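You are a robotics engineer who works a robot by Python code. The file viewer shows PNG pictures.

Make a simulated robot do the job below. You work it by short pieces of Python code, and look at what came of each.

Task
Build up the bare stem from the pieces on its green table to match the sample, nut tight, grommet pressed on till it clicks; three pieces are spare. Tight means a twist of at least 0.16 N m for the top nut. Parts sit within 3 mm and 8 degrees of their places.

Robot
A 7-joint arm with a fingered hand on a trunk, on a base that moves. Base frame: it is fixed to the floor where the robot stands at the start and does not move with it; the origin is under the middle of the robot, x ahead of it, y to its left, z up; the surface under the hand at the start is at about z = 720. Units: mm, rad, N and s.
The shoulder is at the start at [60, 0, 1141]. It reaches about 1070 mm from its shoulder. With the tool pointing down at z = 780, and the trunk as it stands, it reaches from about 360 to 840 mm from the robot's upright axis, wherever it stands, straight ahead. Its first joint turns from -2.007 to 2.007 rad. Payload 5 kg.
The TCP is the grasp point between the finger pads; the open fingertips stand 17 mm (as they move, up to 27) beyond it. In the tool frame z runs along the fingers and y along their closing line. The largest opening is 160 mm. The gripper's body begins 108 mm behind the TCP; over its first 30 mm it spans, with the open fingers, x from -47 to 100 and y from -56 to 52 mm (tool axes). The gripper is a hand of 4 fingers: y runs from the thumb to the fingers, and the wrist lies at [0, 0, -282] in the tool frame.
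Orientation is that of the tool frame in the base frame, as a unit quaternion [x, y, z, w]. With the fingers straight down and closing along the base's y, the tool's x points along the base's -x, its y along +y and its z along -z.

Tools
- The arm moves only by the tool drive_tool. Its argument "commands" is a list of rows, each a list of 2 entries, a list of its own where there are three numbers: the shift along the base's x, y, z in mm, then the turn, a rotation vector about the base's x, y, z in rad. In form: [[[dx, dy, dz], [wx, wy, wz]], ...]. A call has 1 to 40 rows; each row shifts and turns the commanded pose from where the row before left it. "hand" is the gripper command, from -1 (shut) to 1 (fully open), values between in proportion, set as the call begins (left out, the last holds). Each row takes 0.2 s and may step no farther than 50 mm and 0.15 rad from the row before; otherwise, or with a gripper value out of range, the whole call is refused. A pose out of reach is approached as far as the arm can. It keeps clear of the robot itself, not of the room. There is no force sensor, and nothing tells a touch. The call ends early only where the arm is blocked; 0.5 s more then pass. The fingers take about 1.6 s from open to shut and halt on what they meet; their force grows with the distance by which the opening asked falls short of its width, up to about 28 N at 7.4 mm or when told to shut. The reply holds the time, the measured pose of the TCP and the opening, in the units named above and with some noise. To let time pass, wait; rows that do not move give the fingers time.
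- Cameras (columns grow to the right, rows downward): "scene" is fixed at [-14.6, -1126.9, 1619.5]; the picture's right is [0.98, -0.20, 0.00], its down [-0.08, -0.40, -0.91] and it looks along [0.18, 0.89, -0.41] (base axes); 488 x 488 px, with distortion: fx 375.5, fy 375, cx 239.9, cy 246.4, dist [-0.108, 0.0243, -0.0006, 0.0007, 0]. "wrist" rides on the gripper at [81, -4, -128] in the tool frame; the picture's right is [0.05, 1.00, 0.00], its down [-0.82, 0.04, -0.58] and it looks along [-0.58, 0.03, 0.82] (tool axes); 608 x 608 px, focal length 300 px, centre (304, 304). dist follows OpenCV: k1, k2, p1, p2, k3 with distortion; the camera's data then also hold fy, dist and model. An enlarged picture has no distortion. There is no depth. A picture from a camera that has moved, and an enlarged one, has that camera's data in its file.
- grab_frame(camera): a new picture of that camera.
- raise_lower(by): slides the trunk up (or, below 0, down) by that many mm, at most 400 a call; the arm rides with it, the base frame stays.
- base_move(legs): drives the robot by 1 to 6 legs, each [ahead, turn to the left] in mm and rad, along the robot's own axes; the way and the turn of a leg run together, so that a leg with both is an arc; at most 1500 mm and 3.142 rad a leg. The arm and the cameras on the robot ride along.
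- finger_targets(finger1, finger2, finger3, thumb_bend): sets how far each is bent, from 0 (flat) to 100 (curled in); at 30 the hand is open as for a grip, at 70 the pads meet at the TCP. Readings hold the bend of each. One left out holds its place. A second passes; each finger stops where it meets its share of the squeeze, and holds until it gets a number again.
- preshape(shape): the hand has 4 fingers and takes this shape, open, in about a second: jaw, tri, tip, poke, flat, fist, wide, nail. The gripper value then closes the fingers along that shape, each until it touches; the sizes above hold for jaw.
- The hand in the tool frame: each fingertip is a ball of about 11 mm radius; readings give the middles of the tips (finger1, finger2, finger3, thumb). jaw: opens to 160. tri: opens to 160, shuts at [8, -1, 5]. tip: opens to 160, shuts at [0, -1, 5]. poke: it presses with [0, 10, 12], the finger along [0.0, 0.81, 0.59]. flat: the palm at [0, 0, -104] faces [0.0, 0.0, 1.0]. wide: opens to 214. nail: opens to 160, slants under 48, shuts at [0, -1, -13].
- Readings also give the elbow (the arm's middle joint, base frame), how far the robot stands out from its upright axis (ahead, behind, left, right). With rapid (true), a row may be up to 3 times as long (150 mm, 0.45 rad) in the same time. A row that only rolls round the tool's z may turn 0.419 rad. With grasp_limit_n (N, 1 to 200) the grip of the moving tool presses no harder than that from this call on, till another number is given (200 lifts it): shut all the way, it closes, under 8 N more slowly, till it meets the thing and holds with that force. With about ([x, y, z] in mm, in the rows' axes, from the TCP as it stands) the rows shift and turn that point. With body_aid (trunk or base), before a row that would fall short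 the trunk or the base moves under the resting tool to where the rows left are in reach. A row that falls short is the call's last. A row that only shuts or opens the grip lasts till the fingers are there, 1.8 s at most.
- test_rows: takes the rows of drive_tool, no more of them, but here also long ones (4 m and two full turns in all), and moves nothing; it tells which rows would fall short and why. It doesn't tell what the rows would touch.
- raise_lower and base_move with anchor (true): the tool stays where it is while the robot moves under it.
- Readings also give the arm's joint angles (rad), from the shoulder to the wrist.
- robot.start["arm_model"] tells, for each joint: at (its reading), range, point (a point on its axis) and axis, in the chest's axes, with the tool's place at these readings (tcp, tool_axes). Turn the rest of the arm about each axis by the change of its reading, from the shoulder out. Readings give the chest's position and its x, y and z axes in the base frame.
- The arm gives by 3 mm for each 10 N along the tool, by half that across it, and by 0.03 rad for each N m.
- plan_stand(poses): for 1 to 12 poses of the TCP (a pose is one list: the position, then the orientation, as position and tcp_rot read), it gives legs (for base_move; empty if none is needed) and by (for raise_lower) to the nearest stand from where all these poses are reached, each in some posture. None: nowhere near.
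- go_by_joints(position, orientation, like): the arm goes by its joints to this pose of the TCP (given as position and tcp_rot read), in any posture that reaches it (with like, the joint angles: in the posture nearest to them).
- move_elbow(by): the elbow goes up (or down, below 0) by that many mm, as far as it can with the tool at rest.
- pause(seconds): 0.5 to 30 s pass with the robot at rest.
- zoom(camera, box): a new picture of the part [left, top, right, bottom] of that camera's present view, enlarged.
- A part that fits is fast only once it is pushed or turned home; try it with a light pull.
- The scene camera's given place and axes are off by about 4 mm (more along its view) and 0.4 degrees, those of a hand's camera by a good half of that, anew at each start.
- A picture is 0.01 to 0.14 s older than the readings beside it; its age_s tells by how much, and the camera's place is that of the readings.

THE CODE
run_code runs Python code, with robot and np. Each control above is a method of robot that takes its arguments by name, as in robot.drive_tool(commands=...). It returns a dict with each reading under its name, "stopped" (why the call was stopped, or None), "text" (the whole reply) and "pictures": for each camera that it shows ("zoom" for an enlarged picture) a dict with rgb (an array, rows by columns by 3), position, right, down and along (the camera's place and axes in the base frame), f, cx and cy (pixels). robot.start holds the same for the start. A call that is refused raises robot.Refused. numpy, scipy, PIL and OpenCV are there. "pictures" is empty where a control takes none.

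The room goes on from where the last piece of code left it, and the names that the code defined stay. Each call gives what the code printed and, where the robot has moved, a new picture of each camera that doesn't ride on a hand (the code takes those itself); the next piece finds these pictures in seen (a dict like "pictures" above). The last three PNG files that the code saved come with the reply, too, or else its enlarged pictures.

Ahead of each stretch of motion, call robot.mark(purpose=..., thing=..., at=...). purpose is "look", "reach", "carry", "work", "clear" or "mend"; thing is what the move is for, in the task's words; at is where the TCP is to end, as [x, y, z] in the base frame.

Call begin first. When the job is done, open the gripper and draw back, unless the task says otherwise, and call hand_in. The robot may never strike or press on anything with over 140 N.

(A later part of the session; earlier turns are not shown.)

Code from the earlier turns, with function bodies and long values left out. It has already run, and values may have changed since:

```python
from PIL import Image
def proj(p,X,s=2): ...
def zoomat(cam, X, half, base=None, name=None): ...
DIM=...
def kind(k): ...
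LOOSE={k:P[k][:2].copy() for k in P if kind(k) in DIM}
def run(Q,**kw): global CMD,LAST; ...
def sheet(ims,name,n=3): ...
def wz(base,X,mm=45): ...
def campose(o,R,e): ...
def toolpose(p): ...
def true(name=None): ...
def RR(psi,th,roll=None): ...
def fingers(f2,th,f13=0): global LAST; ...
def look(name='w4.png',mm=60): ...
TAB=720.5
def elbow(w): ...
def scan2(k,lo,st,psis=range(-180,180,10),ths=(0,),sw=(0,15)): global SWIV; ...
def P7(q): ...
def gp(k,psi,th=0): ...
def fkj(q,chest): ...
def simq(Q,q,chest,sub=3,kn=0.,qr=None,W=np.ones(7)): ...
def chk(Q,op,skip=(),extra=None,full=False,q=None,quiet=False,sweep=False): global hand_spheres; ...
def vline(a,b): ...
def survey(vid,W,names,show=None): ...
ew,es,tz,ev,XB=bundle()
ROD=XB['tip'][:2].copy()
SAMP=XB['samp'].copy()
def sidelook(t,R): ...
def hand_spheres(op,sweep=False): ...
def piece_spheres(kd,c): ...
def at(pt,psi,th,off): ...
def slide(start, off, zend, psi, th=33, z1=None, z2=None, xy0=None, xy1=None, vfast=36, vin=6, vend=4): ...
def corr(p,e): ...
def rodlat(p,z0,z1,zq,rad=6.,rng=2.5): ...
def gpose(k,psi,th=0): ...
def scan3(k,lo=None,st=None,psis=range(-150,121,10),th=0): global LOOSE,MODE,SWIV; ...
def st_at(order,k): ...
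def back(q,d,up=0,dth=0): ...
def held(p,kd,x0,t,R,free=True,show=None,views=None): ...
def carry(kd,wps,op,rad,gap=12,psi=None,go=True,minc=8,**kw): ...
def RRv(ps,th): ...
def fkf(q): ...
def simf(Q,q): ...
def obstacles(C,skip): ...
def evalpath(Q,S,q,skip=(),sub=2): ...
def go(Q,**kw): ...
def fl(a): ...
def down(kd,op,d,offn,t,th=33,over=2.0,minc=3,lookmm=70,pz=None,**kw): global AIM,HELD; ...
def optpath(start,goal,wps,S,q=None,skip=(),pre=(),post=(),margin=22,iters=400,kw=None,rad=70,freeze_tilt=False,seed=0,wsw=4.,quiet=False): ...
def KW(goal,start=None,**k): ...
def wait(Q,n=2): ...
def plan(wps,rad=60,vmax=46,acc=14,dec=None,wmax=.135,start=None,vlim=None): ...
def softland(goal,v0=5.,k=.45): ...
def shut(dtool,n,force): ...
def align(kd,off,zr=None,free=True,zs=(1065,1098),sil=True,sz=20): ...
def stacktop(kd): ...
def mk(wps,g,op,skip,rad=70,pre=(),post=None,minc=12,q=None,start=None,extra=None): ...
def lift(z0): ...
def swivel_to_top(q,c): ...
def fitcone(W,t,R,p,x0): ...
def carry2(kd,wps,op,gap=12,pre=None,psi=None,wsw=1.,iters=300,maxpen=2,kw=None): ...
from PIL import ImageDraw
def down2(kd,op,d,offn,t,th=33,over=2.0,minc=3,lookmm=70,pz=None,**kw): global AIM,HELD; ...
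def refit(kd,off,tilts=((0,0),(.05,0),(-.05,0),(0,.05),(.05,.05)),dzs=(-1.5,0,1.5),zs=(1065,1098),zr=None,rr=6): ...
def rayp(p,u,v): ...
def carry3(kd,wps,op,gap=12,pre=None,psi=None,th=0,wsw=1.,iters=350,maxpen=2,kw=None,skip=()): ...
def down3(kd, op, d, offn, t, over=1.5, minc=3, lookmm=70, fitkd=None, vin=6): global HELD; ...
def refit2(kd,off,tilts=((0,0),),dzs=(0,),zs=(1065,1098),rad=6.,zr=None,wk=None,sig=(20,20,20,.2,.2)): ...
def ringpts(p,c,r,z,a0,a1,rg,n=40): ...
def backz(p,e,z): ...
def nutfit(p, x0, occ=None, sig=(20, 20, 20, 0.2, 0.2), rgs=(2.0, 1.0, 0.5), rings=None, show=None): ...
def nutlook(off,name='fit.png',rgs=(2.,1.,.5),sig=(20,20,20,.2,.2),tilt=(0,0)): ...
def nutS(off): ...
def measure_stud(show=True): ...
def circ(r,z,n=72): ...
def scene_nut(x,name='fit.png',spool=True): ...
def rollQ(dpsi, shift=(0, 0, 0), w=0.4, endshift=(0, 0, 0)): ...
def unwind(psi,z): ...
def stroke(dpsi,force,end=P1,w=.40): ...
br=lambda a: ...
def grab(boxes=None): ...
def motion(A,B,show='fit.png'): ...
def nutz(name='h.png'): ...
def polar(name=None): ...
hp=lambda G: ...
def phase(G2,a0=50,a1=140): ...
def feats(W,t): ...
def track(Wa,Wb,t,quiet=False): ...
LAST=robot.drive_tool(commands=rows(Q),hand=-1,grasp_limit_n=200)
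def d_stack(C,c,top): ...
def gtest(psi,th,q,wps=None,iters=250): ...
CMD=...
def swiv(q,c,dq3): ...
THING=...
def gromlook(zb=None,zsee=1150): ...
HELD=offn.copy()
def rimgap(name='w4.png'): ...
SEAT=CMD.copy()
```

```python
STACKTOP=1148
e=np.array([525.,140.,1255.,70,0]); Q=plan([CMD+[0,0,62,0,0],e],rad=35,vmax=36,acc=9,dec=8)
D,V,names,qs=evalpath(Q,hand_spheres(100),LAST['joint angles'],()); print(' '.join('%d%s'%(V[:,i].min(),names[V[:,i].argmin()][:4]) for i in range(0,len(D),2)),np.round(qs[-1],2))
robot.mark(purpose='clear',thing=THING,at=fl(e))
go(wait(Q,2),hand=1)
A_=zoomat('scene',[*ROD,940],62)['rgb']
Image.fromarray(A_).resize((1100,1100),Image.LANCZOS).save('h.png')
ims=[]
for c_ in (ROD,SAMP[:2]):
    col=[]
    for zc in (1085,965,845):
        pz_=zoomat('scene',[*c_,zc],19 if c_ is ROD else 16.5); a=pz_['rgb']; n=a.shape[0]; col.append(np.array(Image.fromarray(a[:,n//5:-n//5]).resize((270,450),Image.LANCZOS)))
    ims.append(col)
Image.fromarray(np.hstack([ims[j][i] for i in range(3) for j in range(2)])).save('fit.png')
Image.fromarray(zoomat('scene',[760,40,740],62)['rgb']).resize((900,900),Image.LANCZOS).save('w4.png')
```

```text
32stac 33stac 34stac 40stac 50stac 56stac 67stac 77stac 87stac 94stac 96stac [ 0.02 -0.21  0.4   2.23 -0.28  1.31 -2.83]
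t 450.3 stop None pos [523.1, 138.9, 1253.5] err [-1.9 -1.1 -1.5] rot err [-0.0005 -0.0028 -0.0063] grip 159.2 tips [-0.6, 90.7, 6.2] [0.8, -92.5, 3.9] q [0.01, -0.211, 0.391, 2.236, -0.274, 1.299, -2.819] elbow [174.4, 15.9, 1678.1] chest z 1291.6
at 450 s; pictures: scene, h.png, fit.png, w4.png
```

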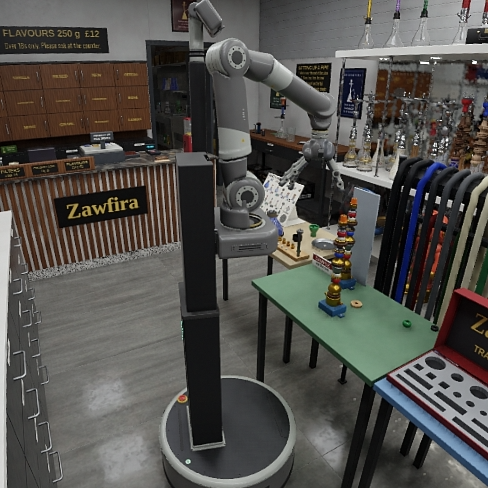

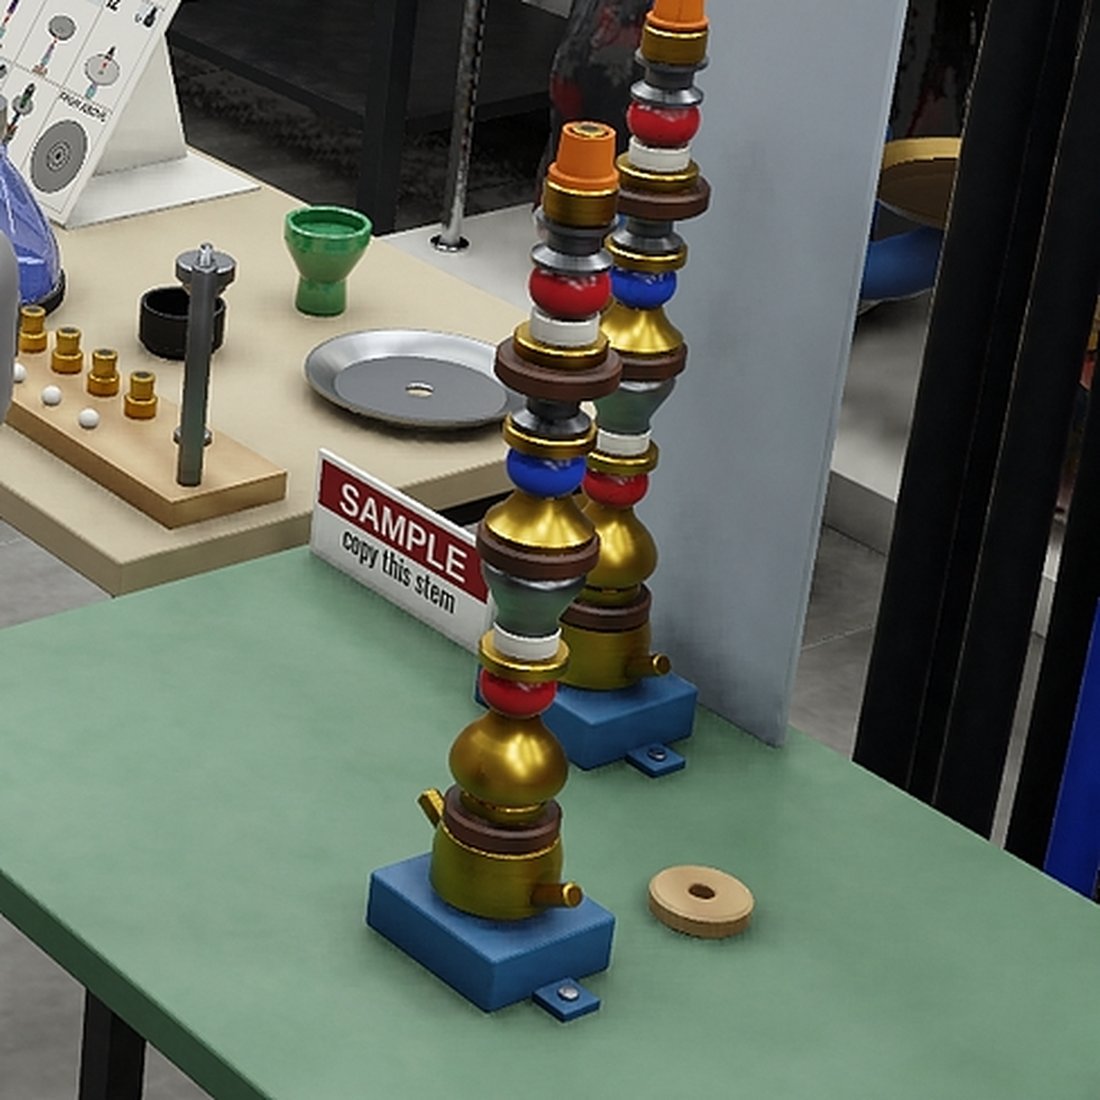

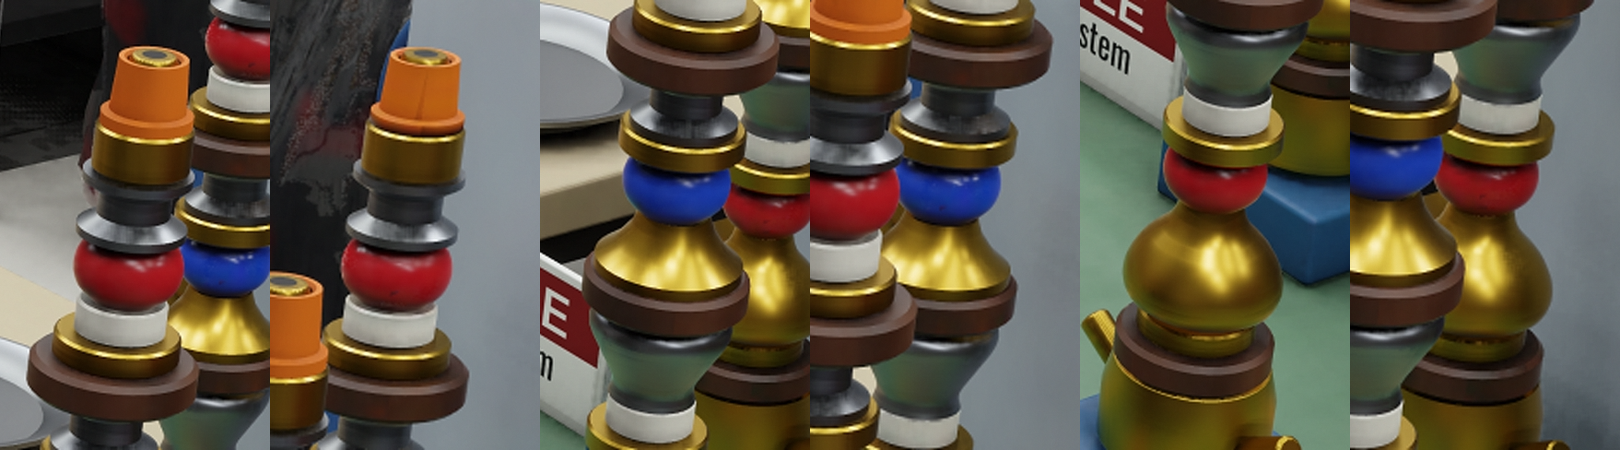

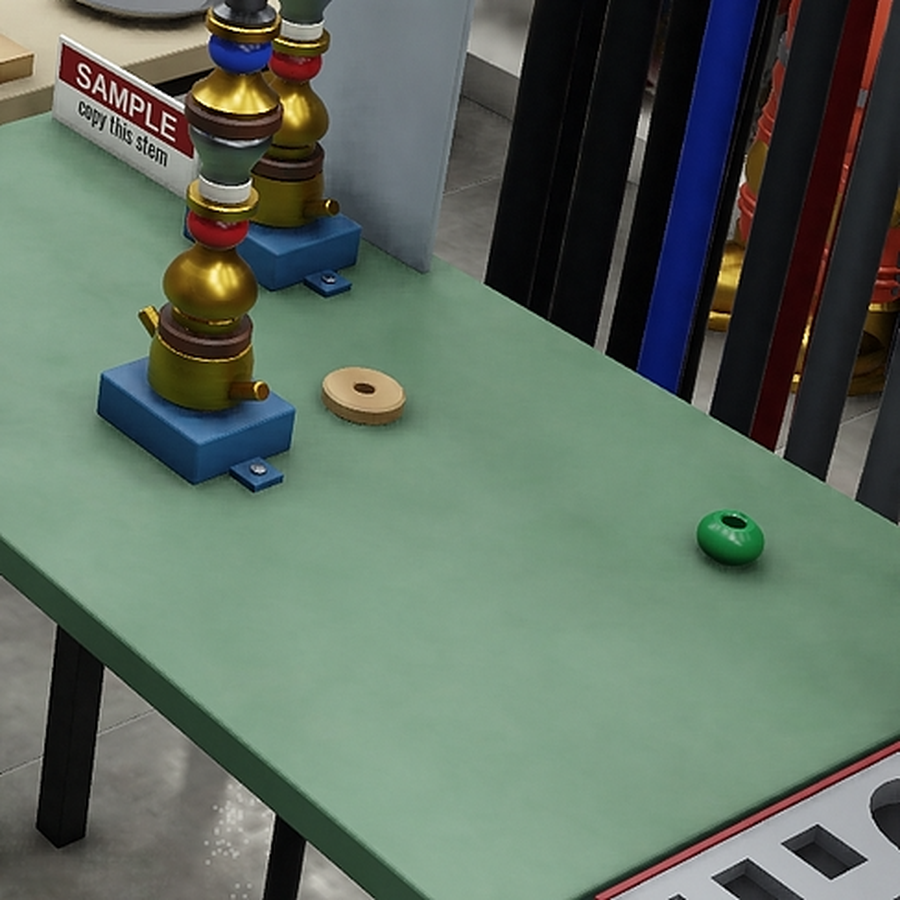

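```python
ims=[]
for nm,c_ in (('mine',np.array([635.85,103.6])),('sample',np.array([781.9,303.]))):
    ps=corr(zoomat('scene',[*c_,1135],6),es)
    gs,e3,n3=nutfit(ps,[*c_,1147.4,0,0],sig=(.5,.05,5,1e-4,1e-4),rings=[(11.2,0,110,250),(11.2,0,105,255),(11.2,0,100,260)],rgs=(2.,1.2,.6))
    ds,e4,n4=nutfit(ps,[*gs[:2],1148.6,0,0],sig=(.5,.05,5,1e-4,1e-4),rings=[(3.95,0,-180,171),(3.95,0,-175,176)],rgs=(1.,.6))
    print(nm,'grommet rim',round(gs[2],2),'spigot top',round(ds[2],2)); ims.append(np.array(Image.fromarray(ps['rgb']).resize((500,500),Image.LANCZOS)))
for k in LOOSE:
    ps=corr(zoomat('scene',[*LOOSE[k],TAB+6],9),es); im=Image.fromarray(ps['rgb']); dr=ImageDraw.Draw(im); u,v=proj(ps,np.array([*LOOSE[k],TAB+DIM[kind(k)][1]]),1); dr.ellipse([u-3,v-3,u+3,v+3],fill='magenta'); ims.append(np.array(im.resize((500,500))))
sheet(ims+[np.zeros((500,500,3),np.uint8)],'fit.png',3); print(list(LOOSE))
```

```text
mine grommet rim 1147.44 spigot top 1148.43
sample grommet rim 1146.9 spigot top 1148.16
['light', 'green', 'black']
at 450 s; pictures: fit.png
```

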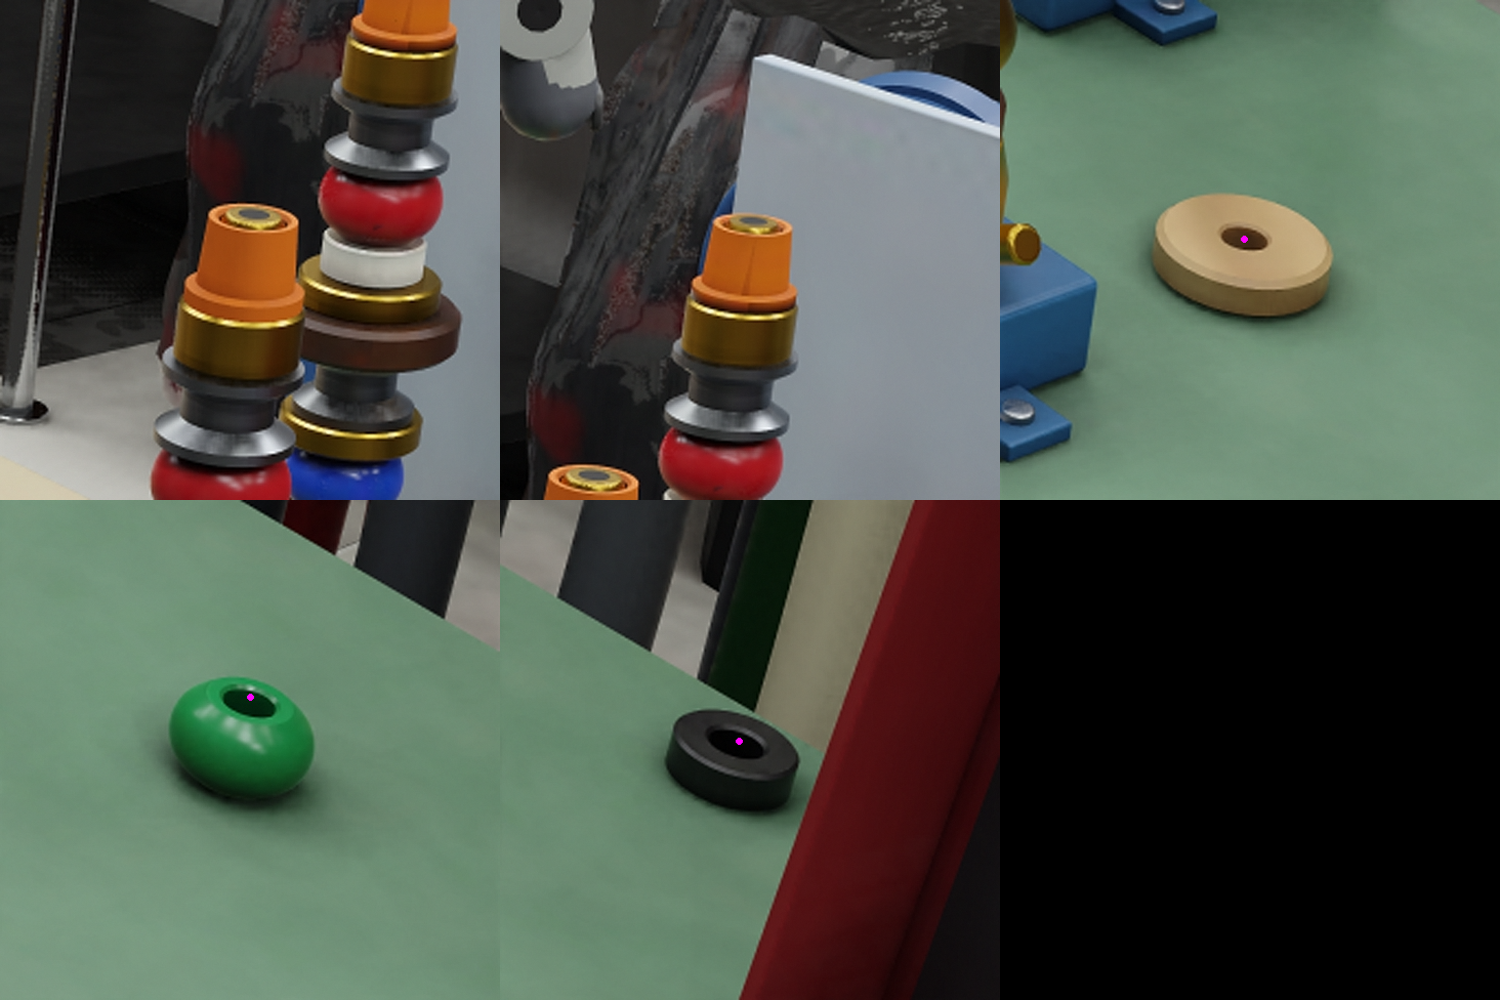

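Request:
hand_in()

```text
Handed in.
```

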